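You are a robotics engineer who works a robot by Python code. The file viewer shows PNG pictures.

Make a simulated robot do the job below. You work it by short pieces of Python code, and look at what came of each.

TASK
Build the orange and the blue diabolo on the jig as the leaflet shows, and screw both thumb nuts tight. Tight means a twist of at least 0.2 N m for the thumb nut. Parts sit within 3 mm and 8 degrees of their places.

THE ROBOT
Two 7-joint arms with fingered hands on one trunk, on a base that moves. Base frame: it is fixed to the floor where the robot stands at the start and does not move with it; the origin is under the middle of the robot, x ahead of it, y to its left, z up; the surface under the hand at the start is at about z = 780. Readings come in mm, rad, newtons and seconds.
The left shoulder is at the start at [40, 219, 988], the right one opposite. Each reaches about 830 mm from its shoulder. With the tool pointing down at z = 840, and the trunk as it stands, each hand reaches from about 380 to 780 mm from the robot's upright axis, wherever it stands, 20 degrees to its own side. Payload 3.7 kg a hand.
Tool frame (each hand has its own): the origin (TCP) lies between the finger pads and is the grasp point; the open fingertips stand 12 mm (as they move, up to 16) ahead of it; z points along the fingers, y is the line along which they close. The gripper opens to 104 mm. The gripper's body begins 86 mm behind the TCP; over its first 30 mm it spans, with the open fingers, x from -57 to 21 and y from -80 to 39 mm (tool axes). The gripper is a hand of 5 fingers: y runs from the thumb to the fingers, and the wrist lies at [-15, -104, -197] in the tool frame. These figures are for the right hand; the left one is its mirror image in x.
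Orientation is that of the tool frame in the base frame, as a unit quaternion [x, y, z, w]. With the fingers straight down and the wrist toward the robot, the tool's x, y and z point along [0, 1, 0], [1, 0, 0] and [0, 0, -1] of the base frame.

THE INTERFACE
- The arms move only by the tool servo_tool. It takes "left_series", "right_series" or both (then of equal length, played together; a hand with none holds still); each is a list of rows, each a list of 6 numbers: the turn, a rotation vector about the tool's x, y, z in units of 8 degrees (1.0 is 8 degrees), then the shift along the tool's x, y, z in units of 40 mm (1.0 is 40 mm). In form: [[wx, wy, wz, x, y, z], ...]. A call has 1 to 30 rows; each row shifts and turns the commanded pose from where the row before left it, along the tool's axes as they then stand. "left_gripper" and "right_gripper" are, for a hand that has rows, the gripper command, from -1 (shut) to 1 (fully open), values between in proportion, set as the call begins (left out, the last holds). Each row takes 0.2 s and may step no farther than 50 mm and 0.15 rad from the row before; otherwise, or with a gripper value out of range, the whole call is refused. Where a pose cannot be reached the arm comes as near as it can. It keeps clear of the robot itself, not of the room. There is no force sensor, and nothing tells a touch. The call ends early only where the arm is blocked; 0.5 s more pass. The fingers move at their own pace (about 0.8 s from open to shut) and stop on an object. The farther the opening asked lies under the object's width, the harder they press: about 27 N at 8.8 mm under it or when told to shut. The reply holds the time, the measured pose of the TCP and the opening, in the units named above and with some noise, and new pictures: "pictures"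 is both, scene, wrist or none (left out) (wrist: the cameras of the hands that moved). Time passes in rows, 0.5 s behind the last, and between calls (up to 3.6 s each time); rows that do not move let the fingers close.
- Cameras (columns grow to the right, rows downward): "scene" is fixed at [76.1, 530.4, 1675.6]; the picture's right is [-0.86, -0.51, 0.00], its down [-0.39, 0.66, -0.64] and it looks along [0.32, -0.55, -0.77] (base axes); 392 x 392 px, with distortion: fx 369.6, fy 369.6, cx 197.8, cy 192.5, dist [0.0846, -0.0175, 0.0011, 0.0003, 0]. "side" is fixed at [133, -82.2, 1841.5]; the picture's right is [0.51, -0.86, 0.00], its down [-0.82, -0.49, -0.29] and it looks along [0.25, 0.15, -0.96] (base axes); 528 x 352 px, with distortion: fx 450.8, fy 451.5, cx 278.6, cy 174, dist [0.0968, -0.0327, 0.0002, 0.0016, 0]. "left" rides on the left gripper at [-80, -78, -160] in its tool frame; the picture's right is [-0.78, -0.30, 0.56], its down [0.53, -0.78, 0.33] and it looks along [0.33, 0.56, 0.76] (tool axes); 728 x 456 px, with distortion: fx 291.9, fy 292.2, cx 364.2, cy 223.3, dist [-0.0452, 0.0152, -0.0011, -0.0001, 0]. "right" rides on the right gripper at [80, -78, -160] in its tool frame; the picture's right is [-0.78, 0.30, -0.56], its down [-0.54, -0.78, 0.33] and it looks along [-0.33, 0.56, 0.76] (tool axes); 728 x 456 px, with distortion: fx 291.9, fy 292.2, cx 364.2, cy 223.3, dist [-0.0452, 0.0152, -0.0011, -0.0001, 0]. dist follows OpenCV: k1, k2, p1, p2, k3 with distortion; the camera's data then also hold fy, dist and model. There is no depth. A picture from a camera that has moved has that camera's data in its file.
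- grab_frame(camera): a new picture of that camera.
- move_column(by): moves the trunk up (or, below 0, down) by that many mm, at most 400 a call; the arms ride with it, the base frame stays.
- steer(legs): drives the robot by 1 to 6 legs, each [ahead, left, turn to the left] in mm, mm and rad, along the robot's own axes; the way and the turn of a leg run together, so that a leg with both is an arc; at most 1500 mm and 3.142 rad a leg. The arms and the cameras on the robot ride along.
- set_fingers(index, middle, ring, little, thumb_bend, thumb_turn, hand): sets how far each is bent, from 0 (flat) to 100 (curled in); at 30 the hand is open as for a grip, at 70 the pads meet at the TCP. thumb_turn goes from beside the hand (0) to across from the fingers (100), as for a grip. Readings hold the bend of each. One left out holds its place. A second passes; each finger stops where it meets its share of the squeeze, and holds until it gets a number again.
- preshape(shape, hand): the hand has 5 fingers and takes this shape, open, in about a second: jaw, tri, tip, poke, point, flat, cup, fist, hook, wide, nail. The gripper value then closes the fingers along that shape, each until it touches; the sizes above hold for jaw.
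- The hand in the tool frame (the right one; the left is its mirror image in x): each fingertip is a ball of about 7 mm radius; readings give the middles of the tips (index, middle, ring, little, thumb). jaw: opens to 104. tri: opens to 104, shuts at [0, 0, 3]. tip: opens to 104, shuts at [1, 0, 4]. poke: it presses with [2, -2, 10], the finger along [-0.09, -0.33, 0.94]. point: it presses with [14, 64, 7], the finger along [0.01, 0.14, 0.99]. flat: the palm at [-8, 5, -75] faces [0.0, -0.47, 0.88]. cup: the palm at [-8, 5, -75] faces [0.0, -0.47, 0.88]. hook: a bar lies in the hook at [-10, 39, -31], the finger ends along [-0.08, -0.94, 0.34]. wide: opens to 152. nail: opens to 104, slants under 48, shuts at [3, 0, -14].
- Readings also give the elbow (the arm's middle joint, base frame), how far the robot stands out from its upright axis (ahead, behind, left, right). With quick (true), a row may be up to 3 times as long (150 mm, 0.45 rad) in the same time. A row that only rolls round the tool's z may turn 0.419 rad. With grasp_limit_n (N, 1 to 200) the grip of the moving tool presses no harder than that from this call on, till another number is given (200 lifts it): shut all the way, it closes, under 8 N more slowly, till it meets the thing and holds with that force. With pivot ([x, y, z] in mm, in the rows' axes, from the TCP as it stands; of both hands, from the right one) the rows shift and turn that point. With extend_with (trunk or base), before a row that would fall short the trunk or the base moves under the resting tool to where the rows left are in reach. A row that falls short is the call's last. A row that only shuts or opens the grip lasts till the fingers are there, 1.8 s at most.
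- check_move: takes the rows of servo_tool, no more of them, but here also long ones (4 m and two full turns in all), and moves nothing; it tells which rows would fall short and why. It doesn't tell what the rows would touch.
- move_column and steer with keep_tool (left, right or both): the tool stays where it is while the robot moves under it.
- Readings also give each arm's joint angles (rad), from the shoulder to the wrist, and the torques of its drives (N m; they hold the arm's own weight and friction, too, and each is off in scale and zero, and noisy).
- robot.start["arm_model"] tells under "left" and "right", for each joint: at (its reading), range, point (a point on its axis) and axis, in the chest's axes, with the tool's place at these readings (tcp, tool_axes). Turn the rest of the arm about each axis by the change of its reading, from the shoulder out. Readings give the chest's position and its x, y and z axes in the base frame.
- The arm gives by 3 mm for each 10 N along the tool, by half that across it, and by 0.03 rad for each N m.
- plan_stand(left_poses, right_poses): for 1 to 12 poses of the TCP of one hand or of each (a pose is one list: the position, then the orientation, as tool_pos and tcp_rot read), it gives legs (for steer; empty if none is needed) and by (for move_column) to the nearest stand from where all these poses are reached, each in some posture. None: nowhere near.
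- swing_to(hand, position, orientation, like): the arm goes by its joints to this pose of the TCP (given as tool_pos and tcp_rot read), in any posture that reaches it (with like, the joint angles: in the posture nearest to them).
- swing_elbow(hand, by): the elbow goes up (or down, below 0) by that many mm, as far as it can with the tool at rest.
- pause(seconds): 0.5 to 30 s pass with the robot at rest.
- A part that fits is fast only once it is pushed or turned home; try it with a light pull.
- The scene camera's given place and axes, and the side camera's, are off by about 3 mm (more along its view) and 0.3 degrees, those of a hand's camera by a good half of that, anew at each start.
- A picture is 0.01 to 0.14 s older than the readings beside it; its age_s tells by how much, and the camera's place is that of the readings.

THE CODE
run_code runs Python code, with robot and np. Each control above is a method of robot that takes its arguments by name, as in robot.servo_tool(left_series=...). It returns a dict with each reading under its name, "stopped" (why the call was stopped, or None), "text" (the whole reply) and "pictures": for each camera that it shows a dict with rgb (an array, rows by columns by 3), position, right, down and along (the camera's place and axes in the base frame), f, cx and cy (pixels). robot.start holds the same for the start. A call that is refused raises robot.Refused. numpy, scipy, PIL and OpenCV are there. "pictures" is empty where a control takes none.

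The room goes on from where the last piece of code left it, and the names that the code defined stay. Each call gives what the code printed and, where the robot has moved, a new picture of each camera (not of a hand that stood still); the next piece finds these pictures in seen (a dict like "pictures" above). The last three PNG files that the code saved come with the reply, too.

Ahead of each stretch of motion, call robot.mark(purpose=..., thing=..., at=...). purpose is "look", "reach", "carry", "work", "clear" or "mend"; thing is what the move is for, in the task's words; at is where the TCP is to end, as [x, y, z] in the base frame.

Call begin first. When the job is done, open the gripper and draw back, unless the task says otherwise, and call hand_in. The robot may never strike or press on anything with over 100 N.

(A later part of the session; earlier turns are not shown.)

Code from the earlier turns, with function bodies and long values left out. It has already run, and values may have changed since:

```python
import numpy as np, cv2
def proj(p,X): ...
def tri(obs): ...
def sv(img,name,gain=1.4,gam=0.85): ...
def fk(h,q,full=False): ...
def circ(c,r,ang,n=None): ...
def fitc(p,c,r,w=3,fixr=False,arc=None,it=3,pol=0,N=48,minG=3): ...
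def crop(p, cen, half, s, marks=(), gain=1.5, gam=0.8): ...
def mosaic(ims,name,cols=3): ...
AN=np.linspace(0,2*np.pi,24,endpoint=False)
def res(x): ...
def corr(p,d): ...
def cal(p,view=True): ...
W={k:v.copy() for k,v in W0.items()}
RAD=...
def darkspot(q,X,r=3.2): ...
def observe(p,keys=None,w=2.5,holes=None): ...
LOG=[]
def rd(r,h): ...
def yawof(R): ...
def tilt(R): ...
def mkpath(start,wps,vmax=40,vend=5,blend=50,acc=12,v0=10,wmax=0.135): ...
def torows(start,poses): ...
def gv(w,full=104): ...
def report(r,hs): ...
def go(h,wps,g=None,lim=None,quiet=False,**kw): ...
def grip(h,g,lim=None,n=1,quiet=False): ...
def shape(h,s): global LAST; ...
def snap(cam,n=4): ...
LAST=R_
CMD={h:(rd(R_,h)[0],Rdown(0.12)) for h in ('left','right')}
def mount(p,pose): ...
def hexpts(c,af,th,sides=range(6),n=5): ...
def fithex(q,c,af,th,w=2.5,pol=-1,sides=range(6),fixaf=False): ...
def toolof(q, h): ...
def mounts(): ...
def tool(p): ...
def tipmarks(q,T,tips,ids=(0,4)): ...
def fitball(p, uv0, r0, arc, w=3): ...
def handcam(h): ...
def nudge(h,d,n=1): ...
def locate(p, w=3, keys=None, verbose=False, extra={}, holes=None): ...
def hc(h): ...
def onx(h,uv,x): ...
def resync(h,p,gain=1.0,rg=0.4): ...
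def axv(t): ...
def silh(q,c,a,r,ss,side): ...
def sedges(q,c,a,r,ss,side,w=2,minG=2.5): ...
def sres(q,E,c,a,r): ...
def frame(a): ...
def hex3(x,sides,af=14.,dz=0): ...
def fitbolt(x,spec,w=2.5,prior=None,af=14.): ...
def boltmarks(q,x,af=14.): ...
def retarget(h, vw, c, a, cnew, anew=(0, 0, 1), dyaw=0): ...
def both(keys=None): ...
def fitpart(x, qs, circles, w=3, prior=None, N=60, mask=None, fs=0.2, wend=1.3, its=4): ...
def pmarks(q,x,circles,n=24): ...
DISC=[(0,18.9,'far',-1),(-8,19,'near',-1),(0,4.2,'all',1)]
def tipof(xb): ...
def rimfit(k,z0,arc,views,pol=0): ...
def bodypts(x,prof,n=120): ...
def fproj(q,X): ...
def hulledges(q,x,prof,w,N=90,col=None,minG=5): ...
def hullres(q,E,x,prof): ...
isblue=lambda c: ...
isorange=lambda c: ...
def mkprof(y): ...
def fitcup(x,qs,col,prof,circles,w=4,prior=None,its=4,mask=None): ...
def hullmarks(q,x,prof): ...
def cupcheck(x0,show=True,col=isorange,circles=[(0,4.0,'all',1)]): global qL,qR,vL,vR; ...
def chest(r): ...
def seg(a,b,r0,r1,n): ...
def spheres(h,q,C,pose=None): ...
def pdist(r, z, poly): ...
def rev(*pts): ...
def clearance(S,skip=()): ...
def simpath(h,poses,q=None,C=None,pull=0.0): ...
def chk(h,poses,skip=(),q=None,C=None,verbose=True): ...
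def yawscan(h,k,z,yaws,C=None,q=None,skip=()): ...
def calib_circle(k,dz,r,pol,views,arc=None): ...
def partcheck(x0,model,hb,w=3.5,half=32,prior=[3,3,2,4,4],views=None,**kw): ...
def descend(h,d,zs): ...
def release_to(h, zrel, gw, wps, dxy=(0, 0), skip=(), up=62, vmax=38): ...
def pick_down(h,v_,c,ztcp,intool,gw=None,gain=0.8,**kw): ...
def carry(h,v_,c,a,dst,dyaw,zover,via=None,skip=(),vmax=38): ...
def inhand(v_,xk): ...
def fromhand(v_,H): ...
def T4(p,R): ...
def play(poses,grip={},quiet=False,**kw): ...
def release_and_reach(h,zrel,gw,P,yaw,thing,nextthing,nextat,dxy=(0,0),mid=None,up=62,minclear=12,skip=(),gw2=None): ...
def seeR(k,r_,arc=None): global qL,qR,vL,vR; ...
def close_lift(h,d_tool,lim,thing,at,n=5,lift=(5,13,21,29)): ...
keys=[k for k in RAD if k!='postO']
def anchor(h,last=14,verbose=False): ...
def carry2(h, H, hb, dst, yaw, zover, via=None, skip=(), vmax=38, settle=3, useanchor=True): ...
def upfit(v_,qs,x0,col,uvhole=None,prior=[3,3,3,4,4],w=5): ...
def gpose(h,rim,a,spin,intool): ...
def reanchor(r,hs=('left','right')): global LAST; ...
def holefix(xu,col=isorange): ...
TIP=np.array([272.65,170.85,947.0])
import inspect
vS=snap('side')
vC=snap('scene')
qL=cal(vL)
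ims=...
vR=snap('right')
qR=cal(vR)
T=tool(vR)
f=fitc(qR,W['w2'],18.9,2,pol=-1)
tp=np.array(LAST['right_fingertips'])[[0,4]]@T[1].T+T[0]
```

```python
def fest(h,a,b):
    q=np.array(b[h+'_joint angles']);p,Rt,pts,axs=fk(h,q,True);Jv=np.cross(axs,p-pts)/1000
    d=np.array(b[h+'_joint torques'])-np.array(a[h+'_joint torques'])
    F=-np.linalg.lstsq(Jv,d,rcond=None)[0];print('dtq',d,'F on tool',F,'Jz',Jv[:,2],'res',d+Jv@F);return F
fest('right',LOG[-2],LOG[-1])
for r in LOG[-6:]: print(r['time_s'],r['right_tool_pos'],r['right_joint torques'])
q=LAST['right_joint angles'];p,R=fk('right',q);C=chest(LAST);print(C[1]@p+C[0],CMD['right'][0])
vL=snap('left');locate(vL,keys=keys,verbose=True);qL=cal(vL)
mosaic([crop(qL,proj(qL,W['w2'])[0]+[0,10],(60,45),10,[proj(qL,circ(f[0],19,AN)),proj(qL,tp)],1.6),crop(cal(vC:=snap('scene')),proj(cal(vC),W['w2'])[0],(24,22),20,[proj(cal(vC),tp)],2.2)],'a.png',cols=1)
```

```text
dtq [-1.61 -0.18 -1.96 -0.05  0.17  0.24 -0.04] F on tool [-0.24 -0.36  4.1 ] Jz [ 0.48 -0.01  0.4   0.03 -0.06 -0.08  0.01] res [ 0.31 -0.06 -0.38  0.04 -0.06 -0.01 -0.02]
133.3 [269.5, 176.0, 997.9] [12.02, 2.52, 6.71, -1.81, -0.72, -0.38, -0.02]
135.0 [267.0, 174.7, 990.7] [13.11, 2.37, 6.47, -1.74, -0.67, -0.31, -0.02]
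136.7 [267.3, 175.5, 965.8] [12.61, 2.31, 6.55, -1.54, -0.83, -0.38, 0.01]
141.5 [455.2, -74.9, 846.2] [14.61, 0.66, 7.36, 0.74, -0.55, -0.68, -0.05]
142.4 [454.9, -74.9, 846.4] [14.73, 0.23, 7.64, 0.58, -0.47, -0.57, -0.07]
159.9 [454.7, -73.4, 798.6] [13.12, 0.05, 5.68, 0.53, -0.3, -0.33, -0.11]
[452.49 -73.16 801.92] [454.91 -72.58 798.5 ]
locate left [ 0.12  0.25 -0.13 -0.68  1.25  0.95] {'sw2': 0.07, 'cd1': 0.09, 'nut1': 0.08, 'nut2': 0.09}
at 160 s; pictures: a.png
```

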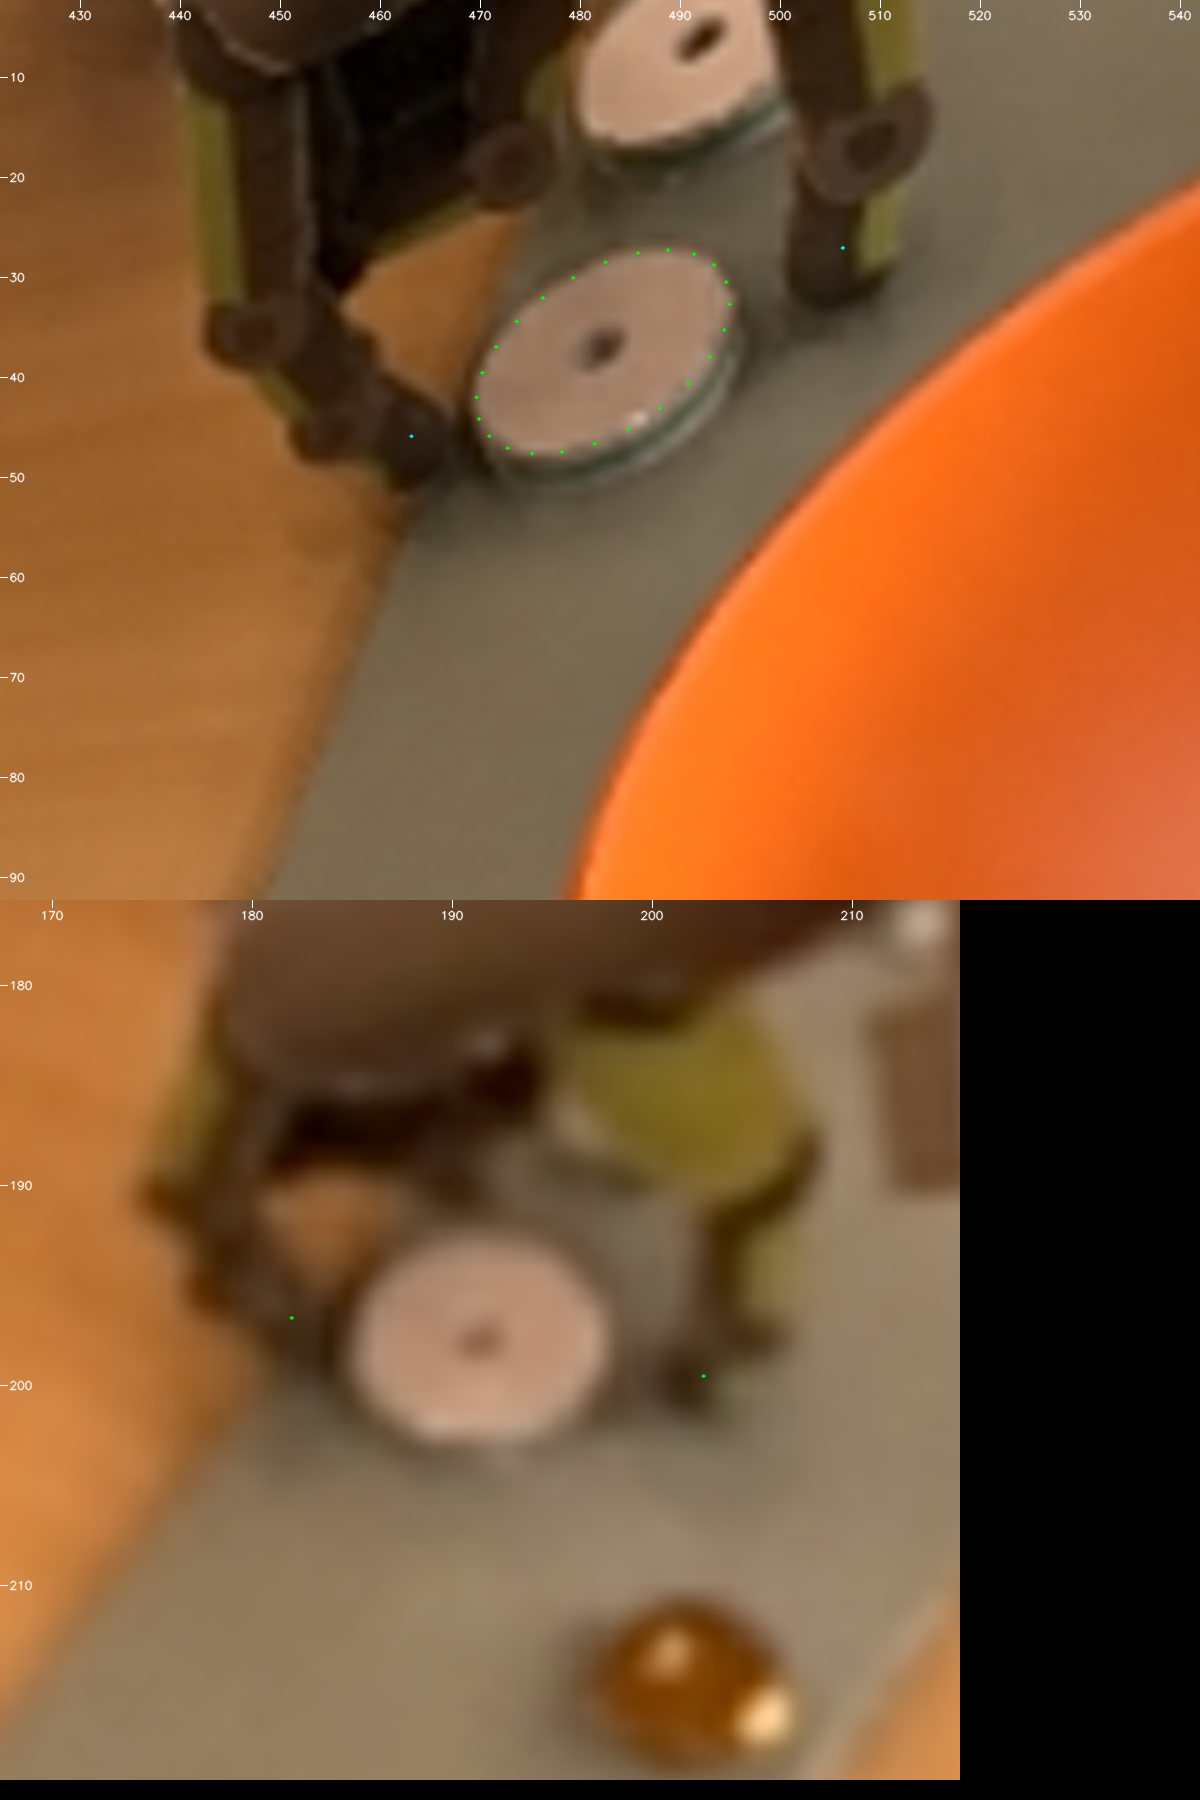

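```python
p0,R=CMD['right'];p1=p0+R@np.array([-0.6,1.0,0.3])
play({'right':[(p1,R)]*5},{'right':-1},grasp_limit_n=7)
fest('right',LOG[-3],LOG[-1])
vg=snap('right');locate(vg,keys=[k for k in keys if k!='w2'],verbose=True);qg=cal(vg);T=tool(vg)
x0=np.r_[f[0],0,0];xk,info=fitpart(x0,[qg],DISC,w=4,prior=(x0,[3,3,1,2,2]));print(xk,info,inhand(vg,xk))
tp=np.array(LAST['right_fingertips'])[[0,4]]@T[1].T+T[0];print(T[0],tp)
vL=snap('left');locate(vL,keys=[k for k in keys if k!='w2']);qL=cal(vL)
mosaic([crop(qg,proj(qg,xk[:3])[0],60,7,pmarks(qg,xk,DISC)+[proj(qg,tp)],1.4),crop(qL,proj(qL,xk[:3])[0],35,12,pmarks(qL,xk,DISC)+[proj(qL,tp)],1.6)],'a.png')
```

```text
right pos [456.2 -72.9 797.9] yaw 20.0 tilt [-0.03  0.16] err [ 0.14 -0.1  -0.3 ] w 39.8 q [ 1.45  0.8  -1.4   1.89 -2.06  1.2  -2.35]
   tips [[0.9, 25.1, 3.6], [-9.4, -3.2, -58.2], [-24.9, -5.9, -65.9], [-36.3, -6.4, -70.2], [1.3, -25.4, 1.3]] bend [55.0, 100.0, 100.0, 100.0, 54.0, 100.0]
dtq [-2.64  0.88 -2.55  0.48  0.42  0.55 -0.03] F on tool [2.99 1.81 4.42] Jz [ 0.48 -0.01  0.4   0.03 -0.06 -0.08  0.01] res [ 0.05  0.18 -0.17  0.21 -0.18 -0.37  0.07]
locate right [ 0.45 -0.16  0.97  0.74  1.43 -0.23] {'w4': 0.02, 'nut2': 0.07}
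[456.34 -71.49 797.74   0.36  -0.46] [(0, 0, 18.9, 36, 0.02, 0.12), (0, -8, 19, 29, -0.04, 0.12), (0, 0, 4.2, 13, -0.0, 0.26)] (array([ 0.56, -0.82,  2.02]), array([-0.01,  0.  , -1.  ]))
[457.31 -71.74 799.76] [[480.56 -62.25 796.18]
 [433.01 -79.26 798.45]]
at 161 s; pictures: scene, right, side, a.png
```

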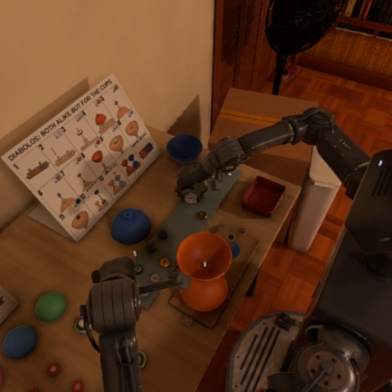

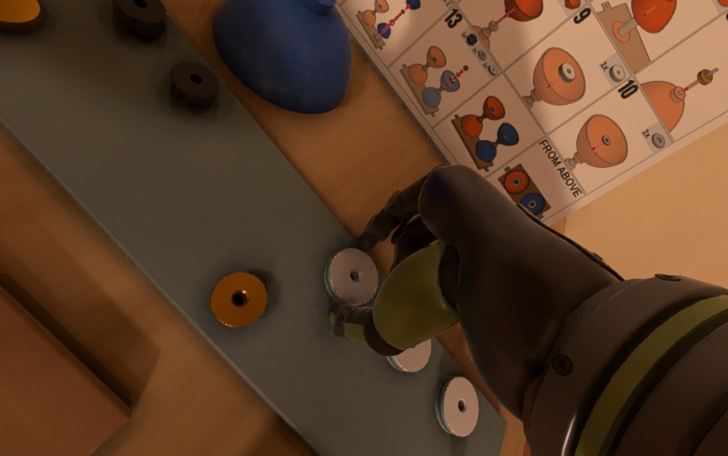

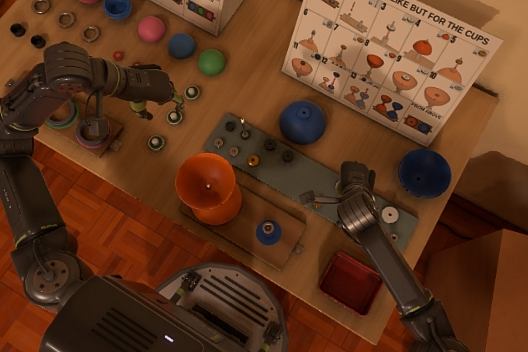

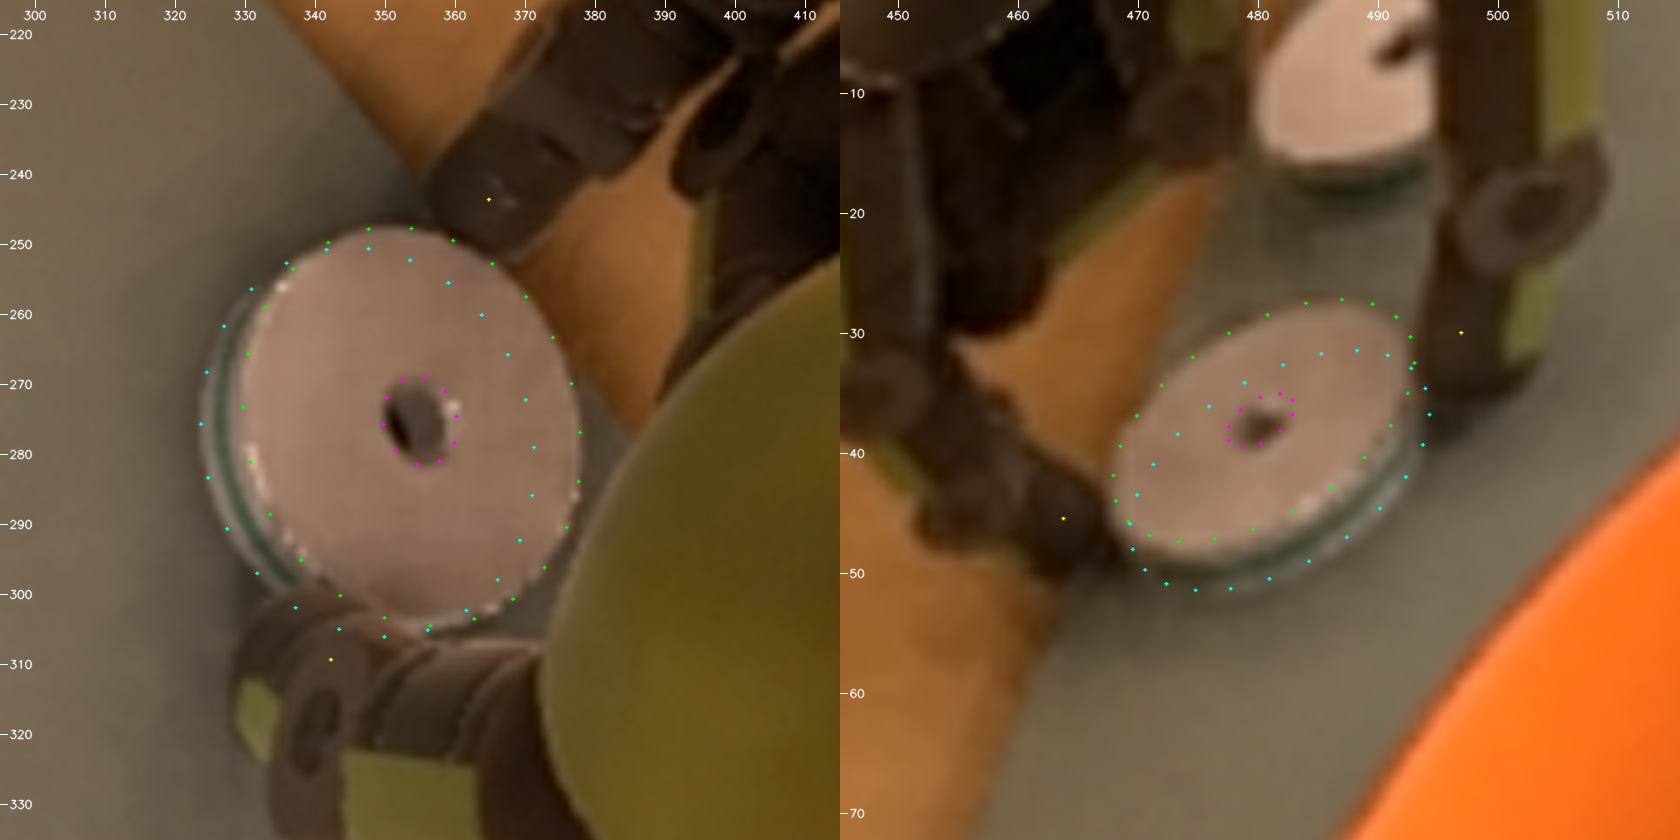

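```python
del RAD['w2'];keys=[k for k in RAD if k!='postO']
robot.mark(purpose='carry',thing='white disc',at=[273,171,938])
H0=inhand(vg,xk)
p1,R=CMD['right']
play({'right':[(p1+[0,0,z],R) for z in (3,8,15,22)]})
vL,vR,qL,qR=both(keys)
x0=fromhand(vR,H0);xk,info=fitpart(x0,[qR],DISC,w=4,prior=(x0,[3,3,2,5,5]));H=inhand(vR,xk);print(xk,info,H)
T=tool(vR);tp=np.array(LAST['right_fingertips'])[[0,4]]@T[1].T+T[0]
mosaic([crop(qR,proj(qR,xk[:3])[0],60,7,pmarks(qR,xk,DISC)+[proj(qR,tp)],1.4),crop(qL,proj(qL,xk[:3])[0],35,12,pmarks(qL,xk,DISC)+[proj(qL,tp)],1.6)],'a.png')
```

```text
right pos [456.5 -71.8 818. ] yaw 20.0 tilt [-0.09  0.07] err [ 0.44  1.   -2.2 ] w 30.2 q [ 1.49  0.8  -1.38  1.89 -2.02  1.24 -2.37]
   tips [[0.5, 21.6, 3.4], [-9.4, -3.2, -58.2], [-25.0, -3.7, -65.8], [-36.3, -6.4, -70.2], [-0.4, -24.8, 2.6]] bend [57.0, 100.0, 100.0, 100.0, 57.0, 100.0]
[466.97 -77.41 797.57  -7.08  10.47] [(0, 0, 18.9, 28, -0.02, 0.21), (0, -8, 19, 27, 0.03, 0.23), (0, 0, 4.2, 15, -0.12, 0.21)] (array([-8.51,  8.2 , 21.77]), array([ 0.21, -0.05, -0.98]))
at 163 s; pictures: scene, right, side, a.png
```

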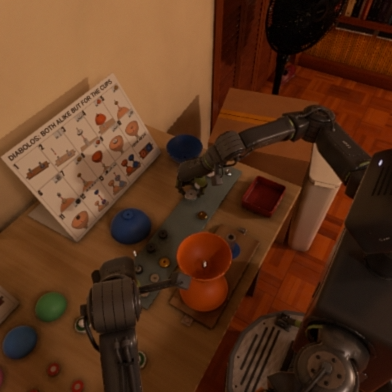

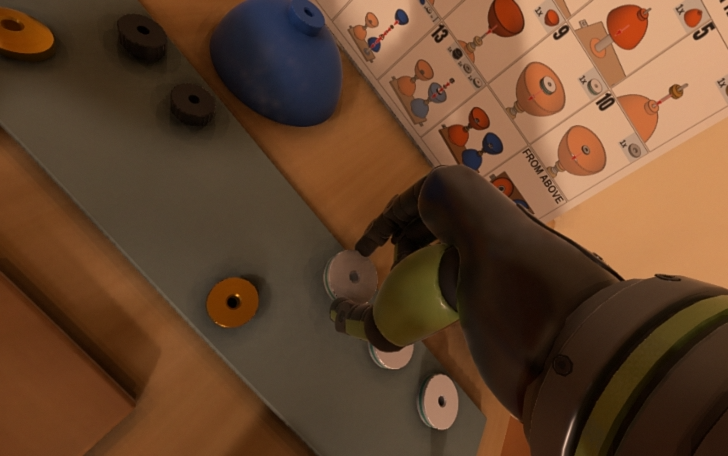

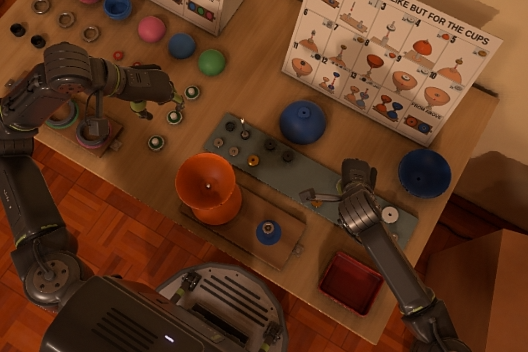

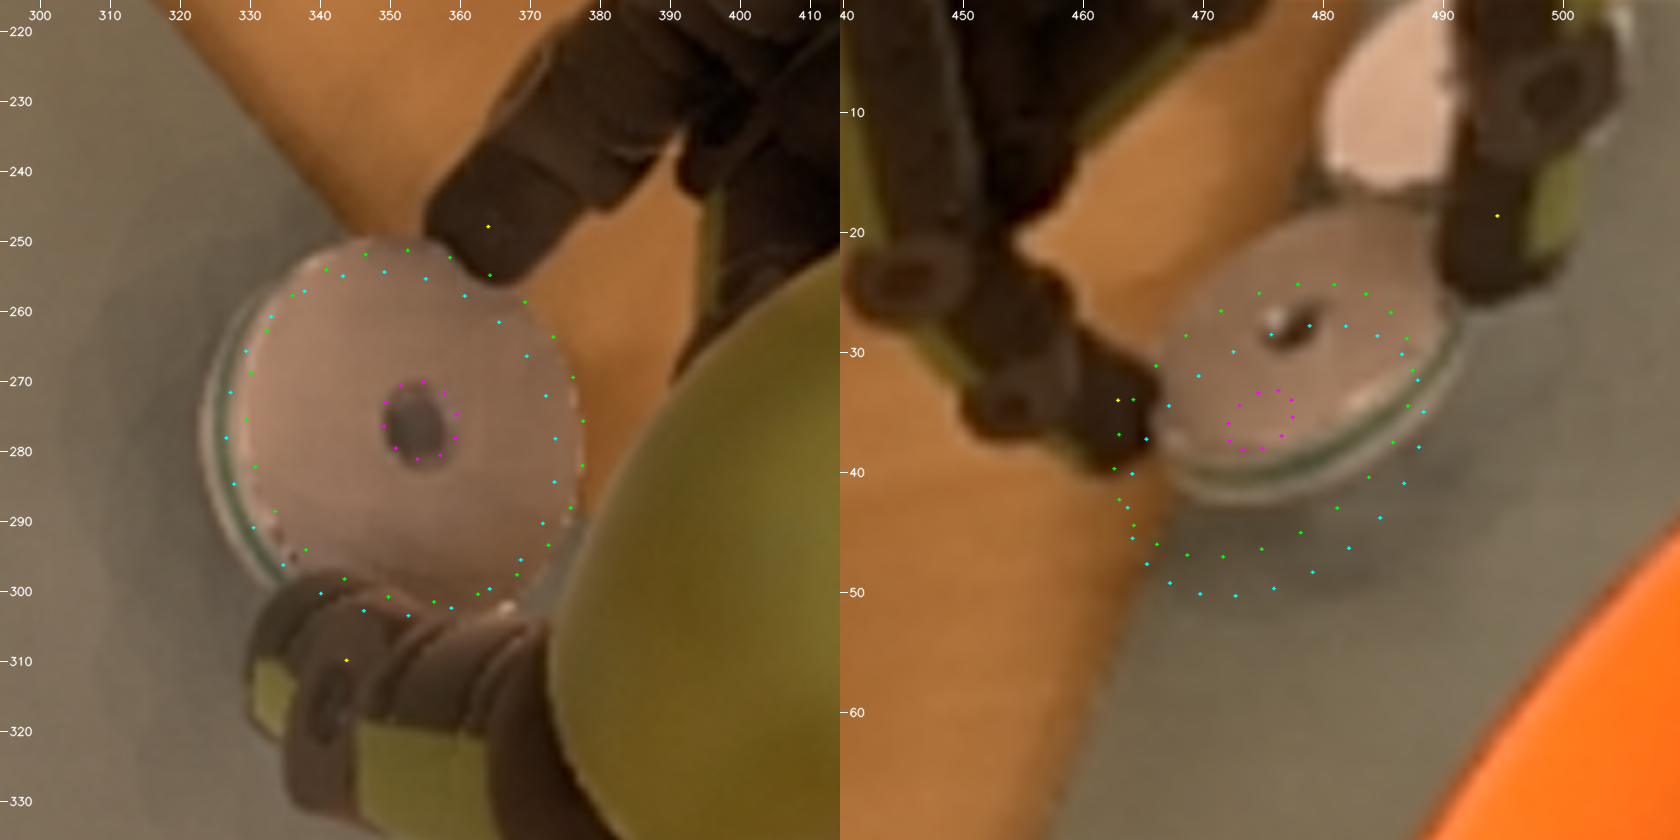

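```python
X,e=tri([(qR,np.array([353.6,275.6])),(qL,np.array([477.2,27.8]))]);print(X,e)
x0=np.r_[X,0,0];xk,info=fitpart(x0,[qR,qL],DISC,w=2,prior=(x0,[2,2,2,5,5]));H=inhand(vR,xk);print(xk,info,H)
vR2=snap('right');vL2=snap('left');locate(vR2,keys=keys);locate(vL2,keys=keys)
xk2,info=fitpart(xk,[cal(vR2),cal(vL2)],DISC,w=2,prior=(xk,[2,2,2,5,5]));print(xk2,inhand(vR2,xk2))
mosaic([crop(qR,proj(qR,xk[:3])[0],60,7,pmarks(qR,xk,DISC)+[proj(qR,tp)],1.4),crop(qL,proj(qL,xk[:3])[0],35,12,pmarks(qL,xk,DISC)+[proj(qL,tp)],1.6),crop(cal(vR2),proj(qR,xk[:3])[0],60,7,pmarks(qR,xk,DISC)+[proj(qR,tp)],1.4),crop(cal(vL2),proj(qL,xk[:3])[0],35,12,pmarks(qL,xk,DISC)+[proj(qL,tp)],1.6)],'a.png',cols=2)
```

```text
[456.26 -72.4  814.45] [ 0.11 -0.1   0.32  0.11]
[456.19 -73.02 813.78  -3.94   0.23] [(0, 0, 18.9, 26, -0.28, 0.33), (0, -8, 19, 23, -0.07, 0.07), (0, 0, 4.2, 16, 0.12, 0.51), (1, 0, 18.9, 32, 0.09, 0.1), (1, -8, 19, 32, -0.01, 0.1), (1, 0, 4.2, 21, 0.39, 0.39)] (array([-0.65, -0.42,  5.58]), array([ 0.03, -0.06, -1.  ]))
[456.22 -73.02 813.78  -4.19  -0.  ] (array([-0.67, -0.4 ,  5.58]), array([ 0.03, -0.07, -1.  ]))
at 163 s; pictures: a.png
```

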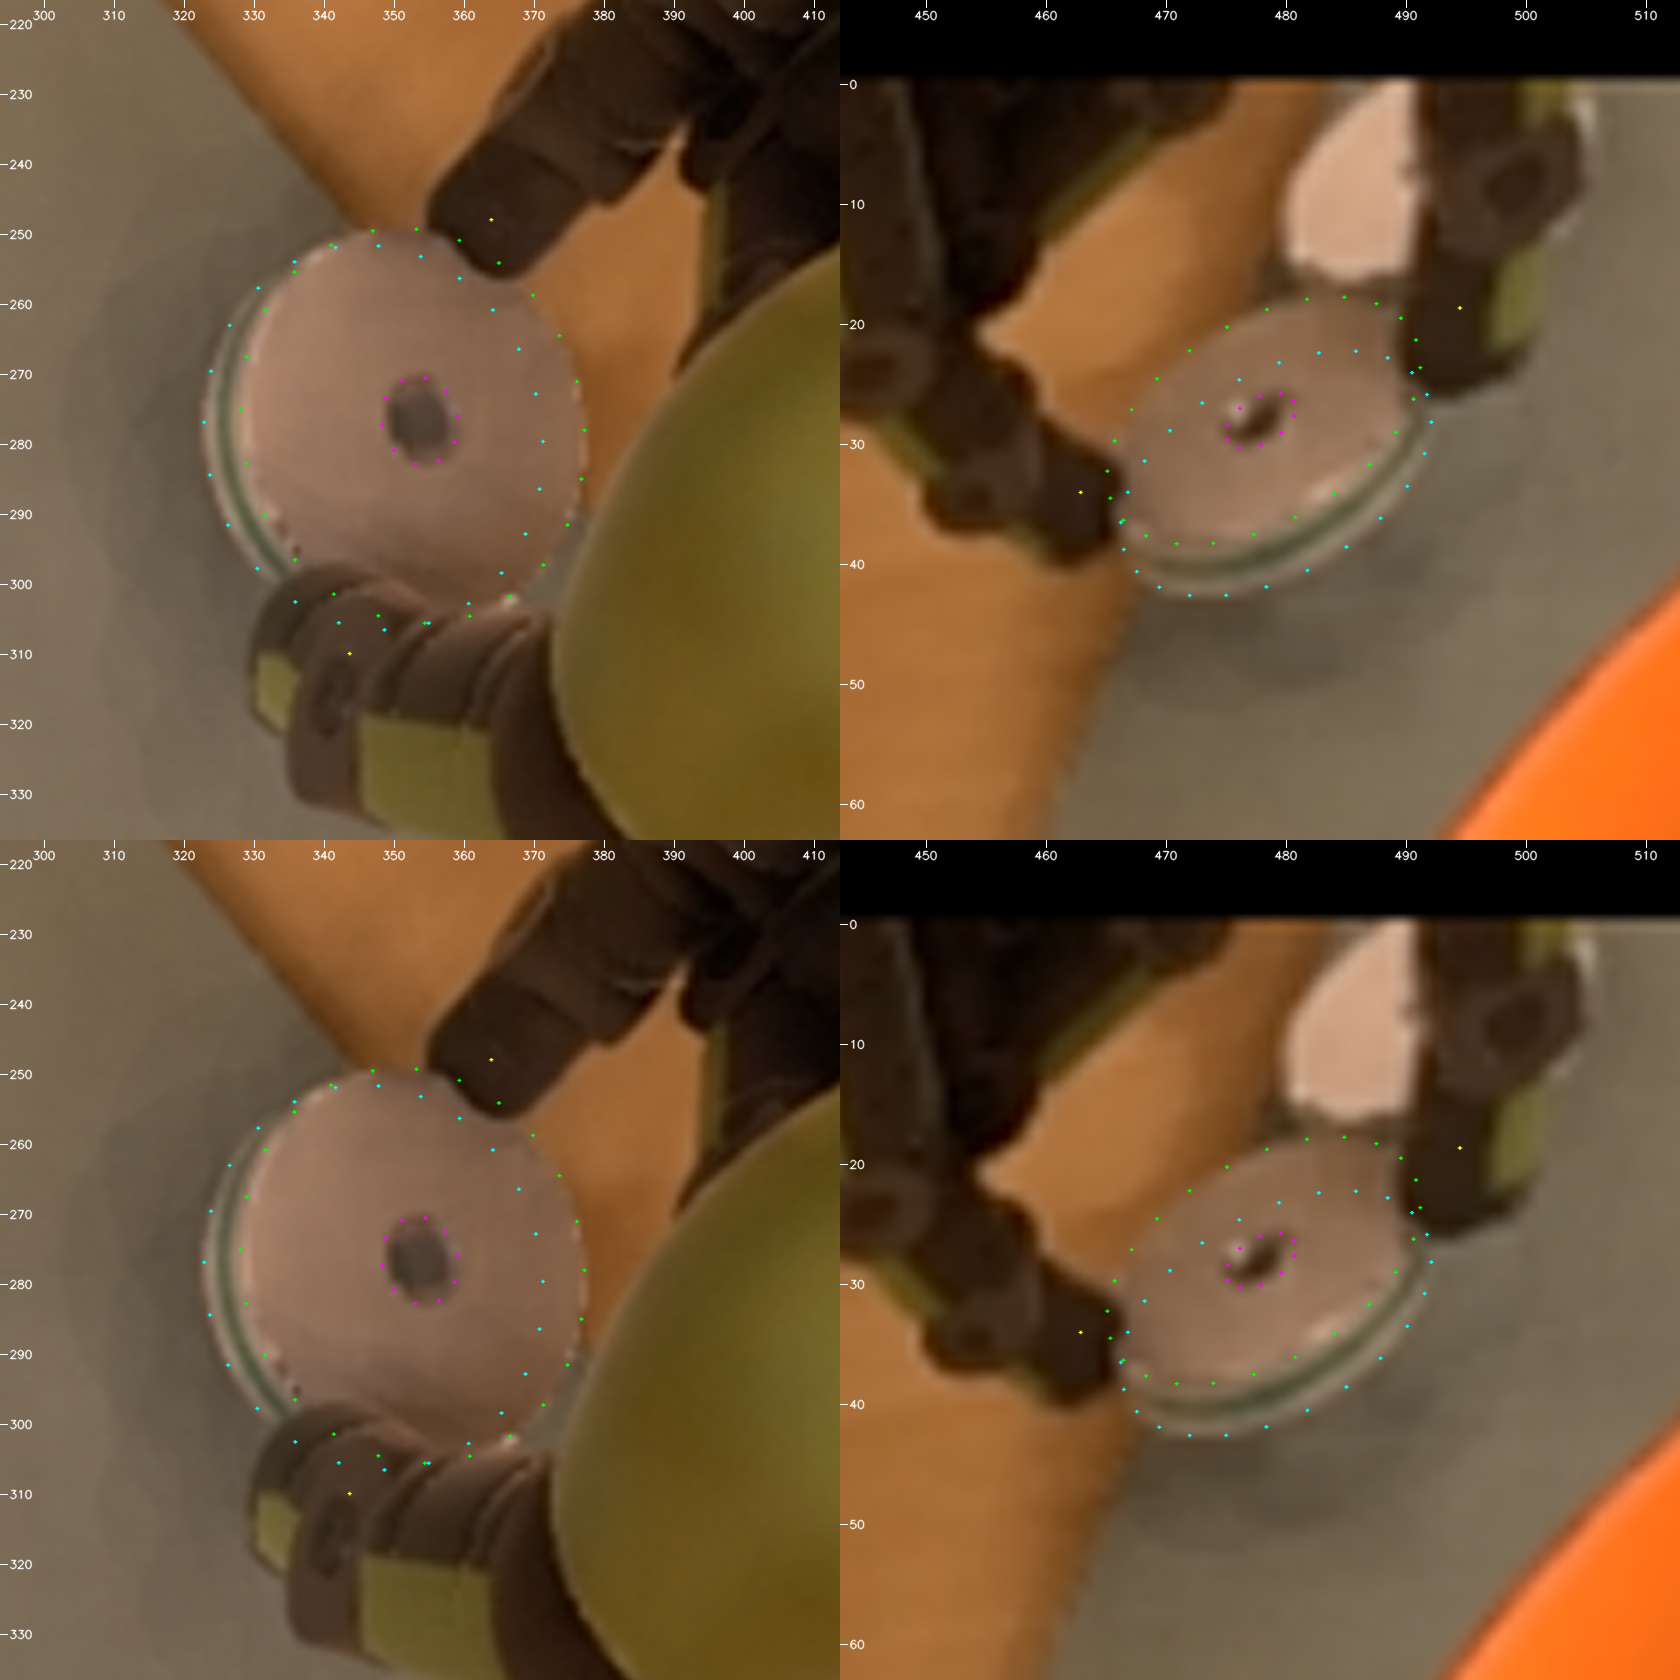

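```python
t0=LAST['time_s'];r=robot.pause(seconds=1.0);LAST=r;LOG.append({k:v for k,v in r.items() if k!='pictures'});print(t0,r['time_s'],r['right_width'],r['right_fingertips'])
vL,vR,qL,qR=both(keys)
xk3,info=fitpart(xk2,[qR,qL],DISC,w=2,prior=(xk2,[2,2,2,5,5]));print(xk3,inhand(vR,xk3))
for v_ in (vR2,vR):
    q_=cal(v_);print(proj(q_,(xk2 if v_ is vR2 else xk3)[:3]))
a=np.asarray(vR2['rgb'],np.float32)[250:296,322:376].mean(2);b=np.asarray(vR['rgb'],np.float32)[250:296,322:376].mean(2)
print(cv2.findTransformECC(a,b,np.eye(2,3,dtype=np.float32),cv2.MOTION_TRANSLATION))
mosaic([crop(cal(vR2),(352,277),50,7,[],1.4),crop(qR,(352,277),50,7,[],1.4)],'a.png')
```

```text
162.5 163.5 30.9 [[1.3, 22.1, 3.3], [-9.4, -3.2, -58.2], [-25.0, -3.7, -65.8], [-36.3, -6.4, -70.2], [-0.4, -24.8, 2.6]]
[456.23 -72.54 813.62  -3.24  -0.18] (array([-0.2 , -0.28,  5.61]), array([ 0.02, -0.06, -1.  ]))
[[353.73 276.44]]
[[353.22 275.97]]
(0.9727426445095844, array([[ 1.  ,  0.  , -0.57],
       [ 0.  ,  1.  , -0.53]], dtype=float32))
at 164 s; pictures: scene, side, a.png
```

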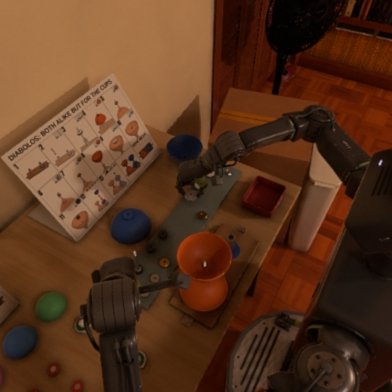

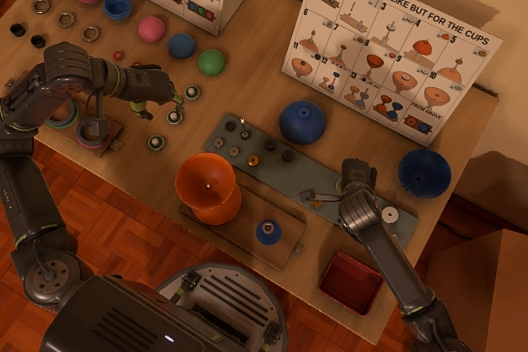

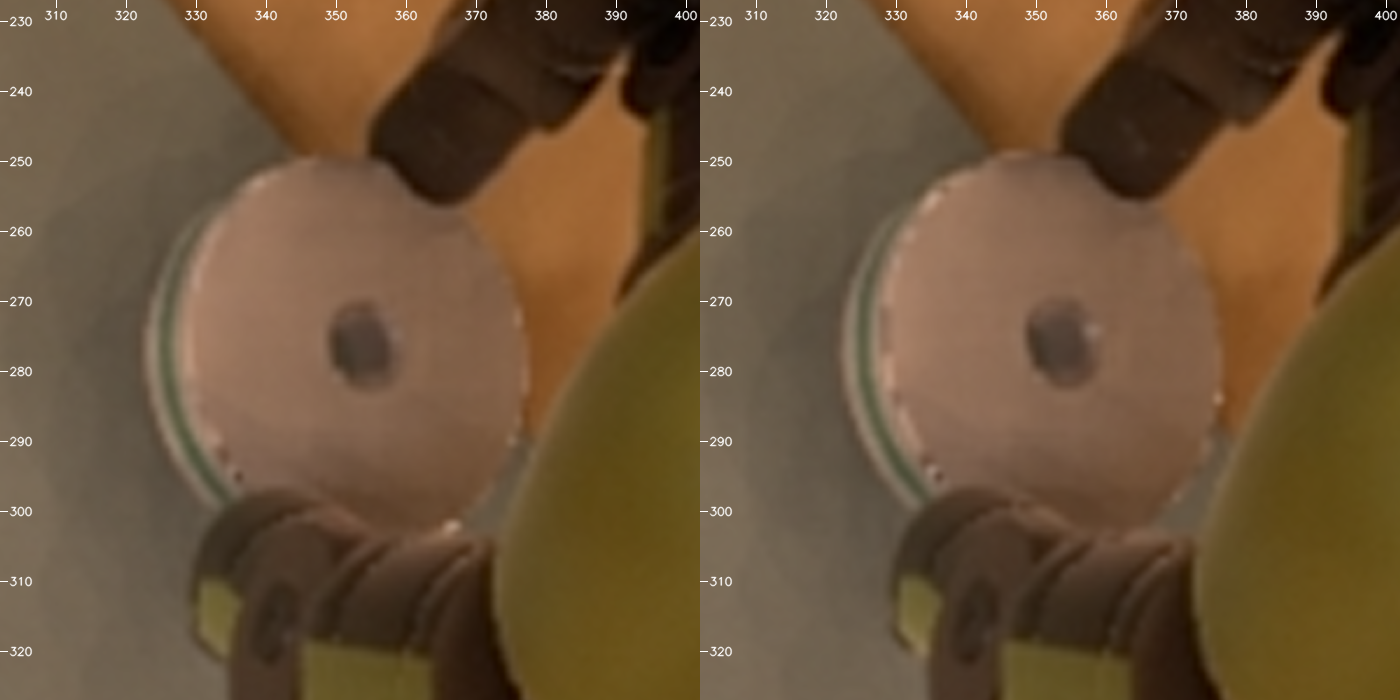

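```python
H=inhand(vR,xk3)
p0=CMD['right'][0]
ps,w_=carry2('right',H,8,TIP+[0,0,4.5],30,1022,via=[(np.r_[p0[:2]+[-25,30],1000],22,90),(np.r_[TIP[:2]+[60,-80],1022],28,40)],vmax=34)
for p,R in ps: print(p.round(), round(float(np.linalg.norm(p[:2]-TIP[:2]))),end=' | ')
w2_,sim=chk('right',ps);print([np.round(s[0],2) for s in sim[-1:]])
```

```text
right rows 20 ikerr 0.0 margin 0.40 {'O': (15, 19, 43), 'blUp': (75, 0, 41), 'arm': (77,), 'table': (94, 0, 7)}
[453. -70. 834.] 301 | [450. -65. 860.] 295 | [445. -60. 893.] 288 | [441. -54. 925.] 281 | [433. -45. 956.] 269 | [421. -28. 982.] 248 | [ 404.   -6. 1001.] 221 | [ 385.   19. 1010.] 189 | [ 366.   46. 1015.] 156 | [ 346.   72. 1019.] 123 | [ 327.   99. 1021.] 90 | [ 307.  126. 1022.] 57 | [ 288.  152. 1021.] 24 | [ 275.  169. 1007.] 2 | [273. 171. 988.] 1 | [273. 171. 974.] 1 | [273. 171. 968.] 1 | [273. 171. 967.] 1 | [273. 171. 966.] 1 | [273. 171. 965.] 1 | right rows 20 ikerr 0.0 margin 0.40 {'O': (15, 19, 43), 'blUp': (75, 0, 41), 'arm': (77,), 'table': (94, 0, 7)}
[array([ 1.98,  0.12, -1.34,  1.89, -1.66,  1.52, -1.83])]
at 164 s; pictures: none, as the robot has not moved
```

```python
play({'right':ps})
vL,vR,qL,qR=both(keys);print(list(vR['obs']),list(vL['obs']),tool(vR)[0])
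xk,b=partcheck(fromhand(vR,H),DISC,8,half=50,prior=[2,2,1.5,4,4]);print(inhand(vR,xk))
sv(cv2.resize(np.asarray(vL['rgb'],np.float32),None,fx=2,fy=2,interpolation=cv2.INTER_CUBIC),'b.png')
```

```text
right pos [273.3 169.6 964.4] yaw 29.9 tilt [-3.43 -0.66] err [ 0.19 -1.64 -0.69] w 30.2 q [ 1.93  0.11 -1.28  1.9  -1.69  1.58 -1.84]
   tips [[0.5, 22.3, 4.1], [-9.4, -3.2, -58.2], [-25.0, -3.7, -65.8], [-36.3, -6.4, -70.2], [0.1, -24.2, 3.1]] bend [57.0, 100.0, 100.0, 100.0, 57.0, 100.0]
['w4', 'cf2', 'postB', 'ringB', 'nut1'] ['sw1', 'sw2', 'cd1', 'nut1', 'nut2'] [275.12 169.79 963.68]
[274.11 169.29 959.87   1.37   0.18] [(0, 0, 18.9, 31, -0.1, 0.19), (0, -8, 19, 23, 0.09, 0.12), (0, 0, 4.2, 17, 0.6, 0.6), (1, 0, 18.9, 30, 0.11, 0.12), (1, -8, 19, 26, -0.42, 0.42), (1, 0, 4.2, 15, 0.02, 0.34)] 
bottom [273.92 169.26 951.87] tip [272.65 170.85 947.  ] off [ 1.27 -1.59  4.87]
(array([-0.  , -0.9 ,  3.87]), array([ 0.01, -0.04, -1.  ]))
at 168 s; pictures: scene, right, side, a.png, b.png
```

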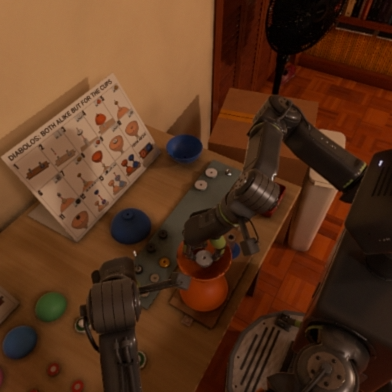

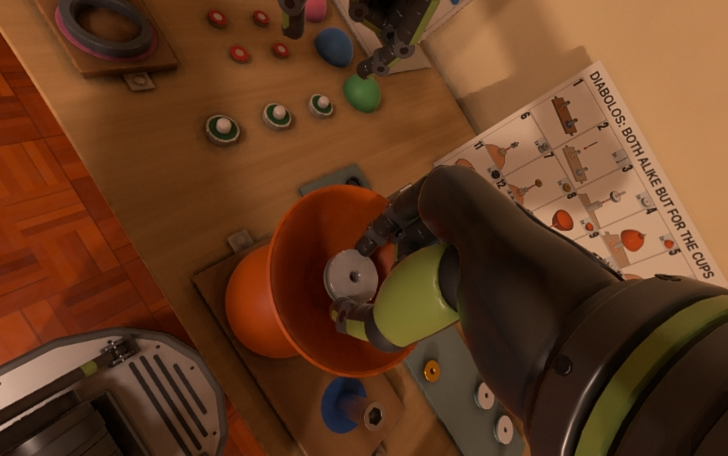

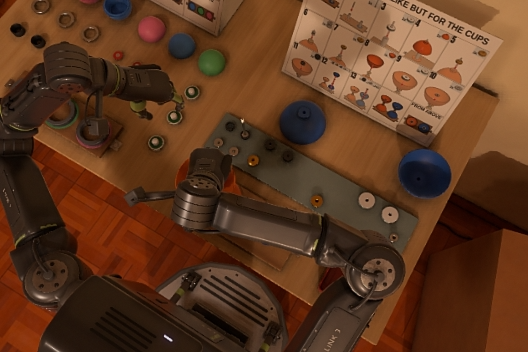

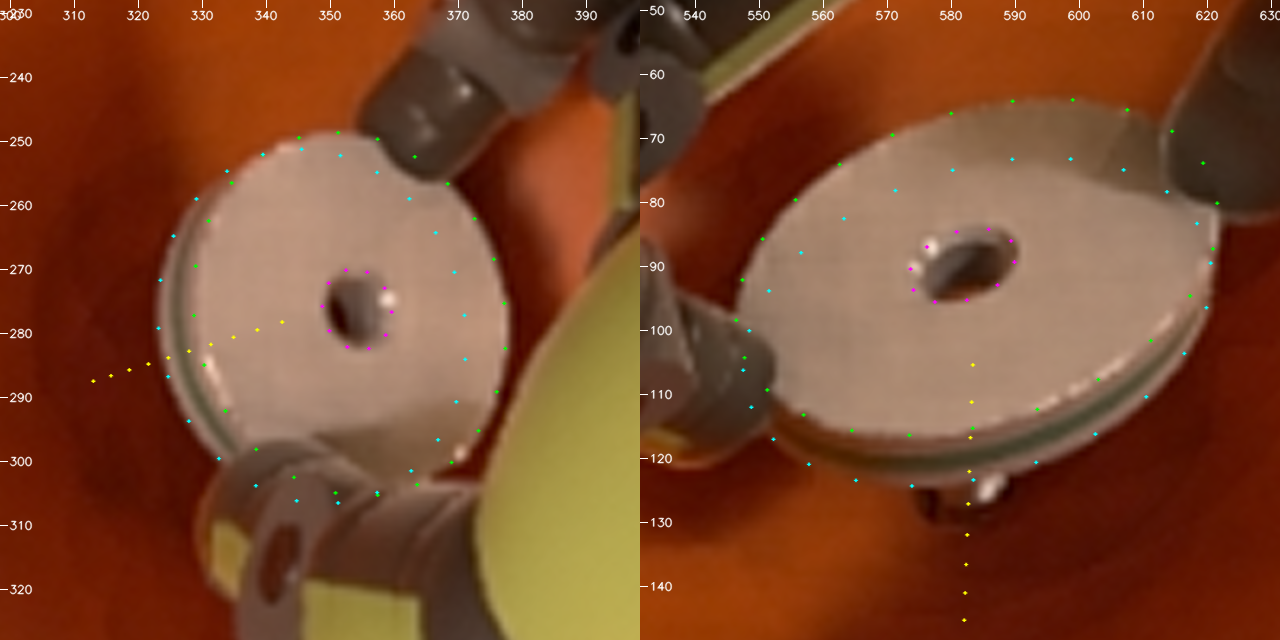

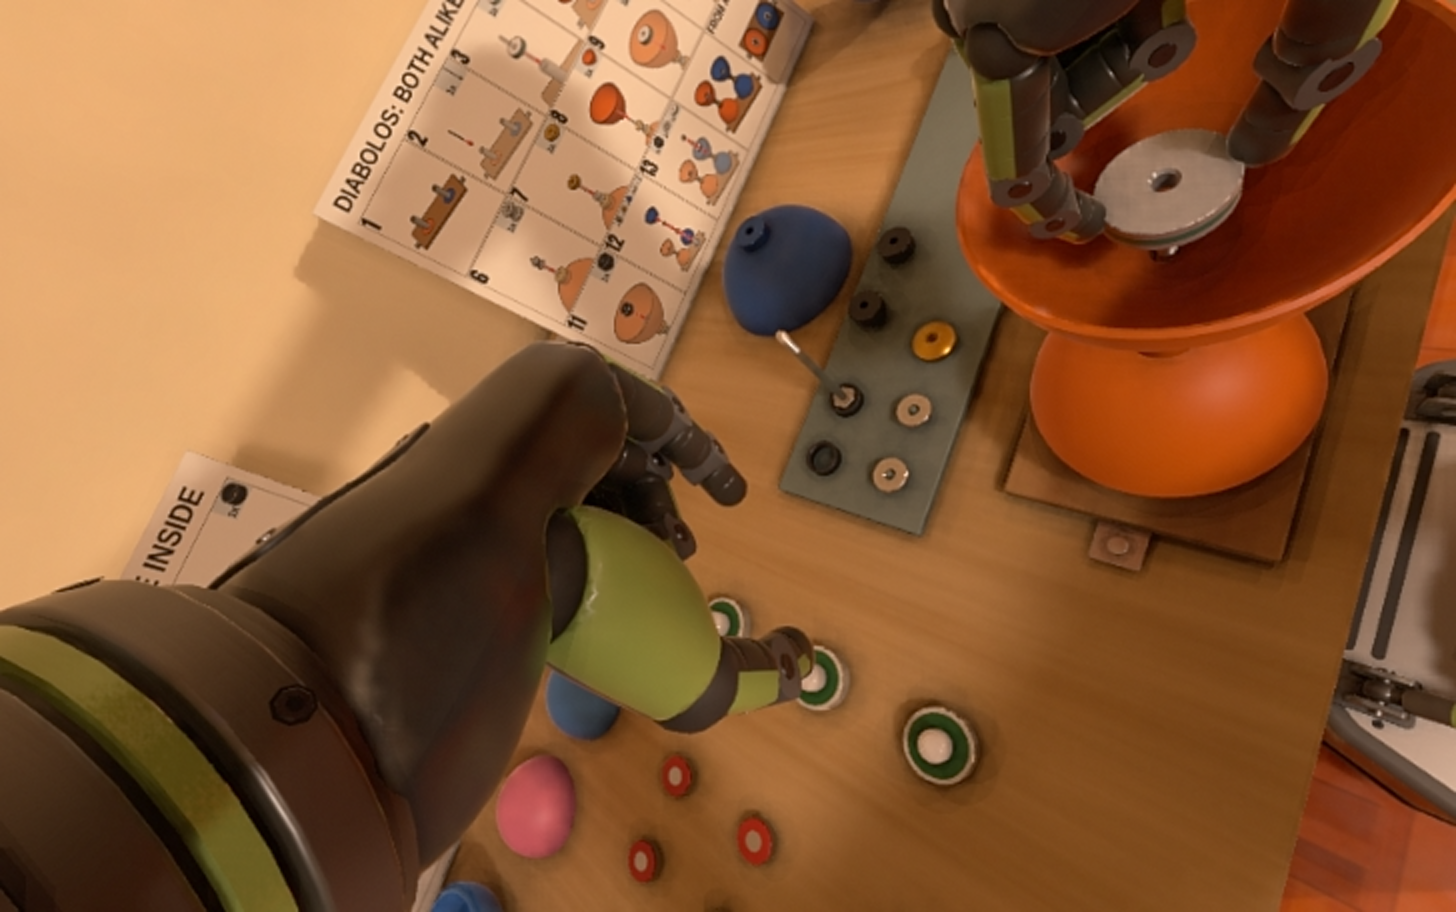

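```python
q2=cal(vL2);print(vL2['dv'],vL['dv'])
for q_ in (q2,):
    Es=[sedges(q_,TIP,np.array([0,0,1.]),3,np.arange(-16,-2,1.),s,2.5) for s in(-1,1)]
    print([np.round(sres(q_,E,TIP,np.array([0,0,1.]),3),2) for E in Es])
qS=cal(vS)
mosaic([crop(q2,proj(q2,TIP-[0,0,8])[0],25,14,[proj(q2,circ(TIP,3,AN[::2])),proj(q2,np.r_[silh(q2,TIP,np.array([0,0,1.]),3,np.arange(-20,0,3.),1),silh(q2,TIP,np.array([0,0,1.]),3,np.arange(-20,0,3.),-1)]),proj(q2,circ(TIP-[0,0,20],4,AN[::2]))],1.2),crop(qS,proj(qS,TIP)[0],10,35,[proj(qS,circ(TIP,3,AN[::2]))],1.2)],'a.png')
```

```text
[-0.19  0.05 -0.09  0.   -0.    0.  ] [-0.17  0.03 -0.09  0.   -0.    0.  ]
[array([ 0. , -0.2, -0.2, -0.2, -0.4, -0.5, -0.5, -0.4, -0.4, -0.3, -0.3, -0.2, -0.2, -0.2]), array([ 0.2,  0.1,  0.1,  1.2,  1.1,  0.4, -0.1, -0.1, -0.1,  0.1,  0.1,  0. ,  0. ,  0.4])]
at 168 s; pictures: a.png
```

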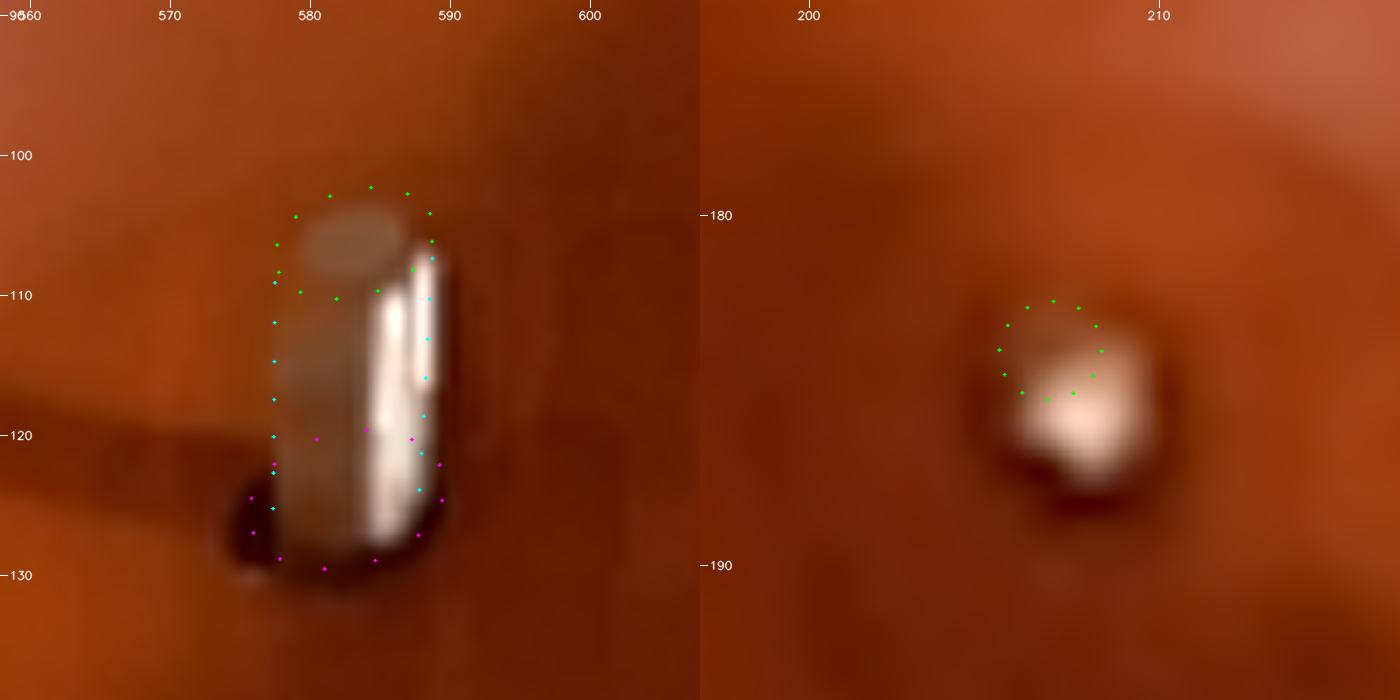

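```python
H=inhand(vR,xk)
descend('right',-(b-TIP)[:2]*0.9,[0.5,2,4,6.5,9,11.5])
vL,vR,qL,qR=both(keys);print(tool(vR)[0])
xk,b=partcheck(fromhand(vR,H),DISC,8,half=50,prior=[2,2,1.5,4,4]);print(inhand(vR,xk))
```

```text
right pos [270.5 171.7 953. ] yaw 29.9 tilt [-3.37 -0.56] err [-1.47 -0.97 -0.59] w 30.6 q [ 1.92  0.11 -1.3   1.92 -1.71  1.57 -1.81]
   tips [[0.5, 22.3, 4.1], [-9.4, -3.2, -58.2], [-25.0, -3.7, -65.8], [-36.3, -6.4, -70.2], [0.8, -25.2, 2.6]] bend [57.0, 100.0, 100.0, 100.0, 57.0, 100.0]
[271.73 173.03 953.68]
[270.72 172.74 949.24   0.4    1.49] [(0, 0, 18.9, 31, -0.11, 0.11), (0, -8, 19, 25, -0.12, 0.12), (0, 0, 4.2, 18, 0.57, 0.57), (1, 0, 18.9, 30, 0.05, 0.11), (1, -8, 19, 31, -0.07, 0.1), (1, 0, 4.2, 15, 0.21, 0.39)] 
bottom [270.66 172.53 941.24] tip [272.65 170.85 947.  ] off [-1.99  1.68 -5.76]
(array([ 0.17, -0.75,  4.5 ]), array([ 0.04, -0.04, -1.  ]))
at 169 s; pictures: scene, right, side, a.png
```

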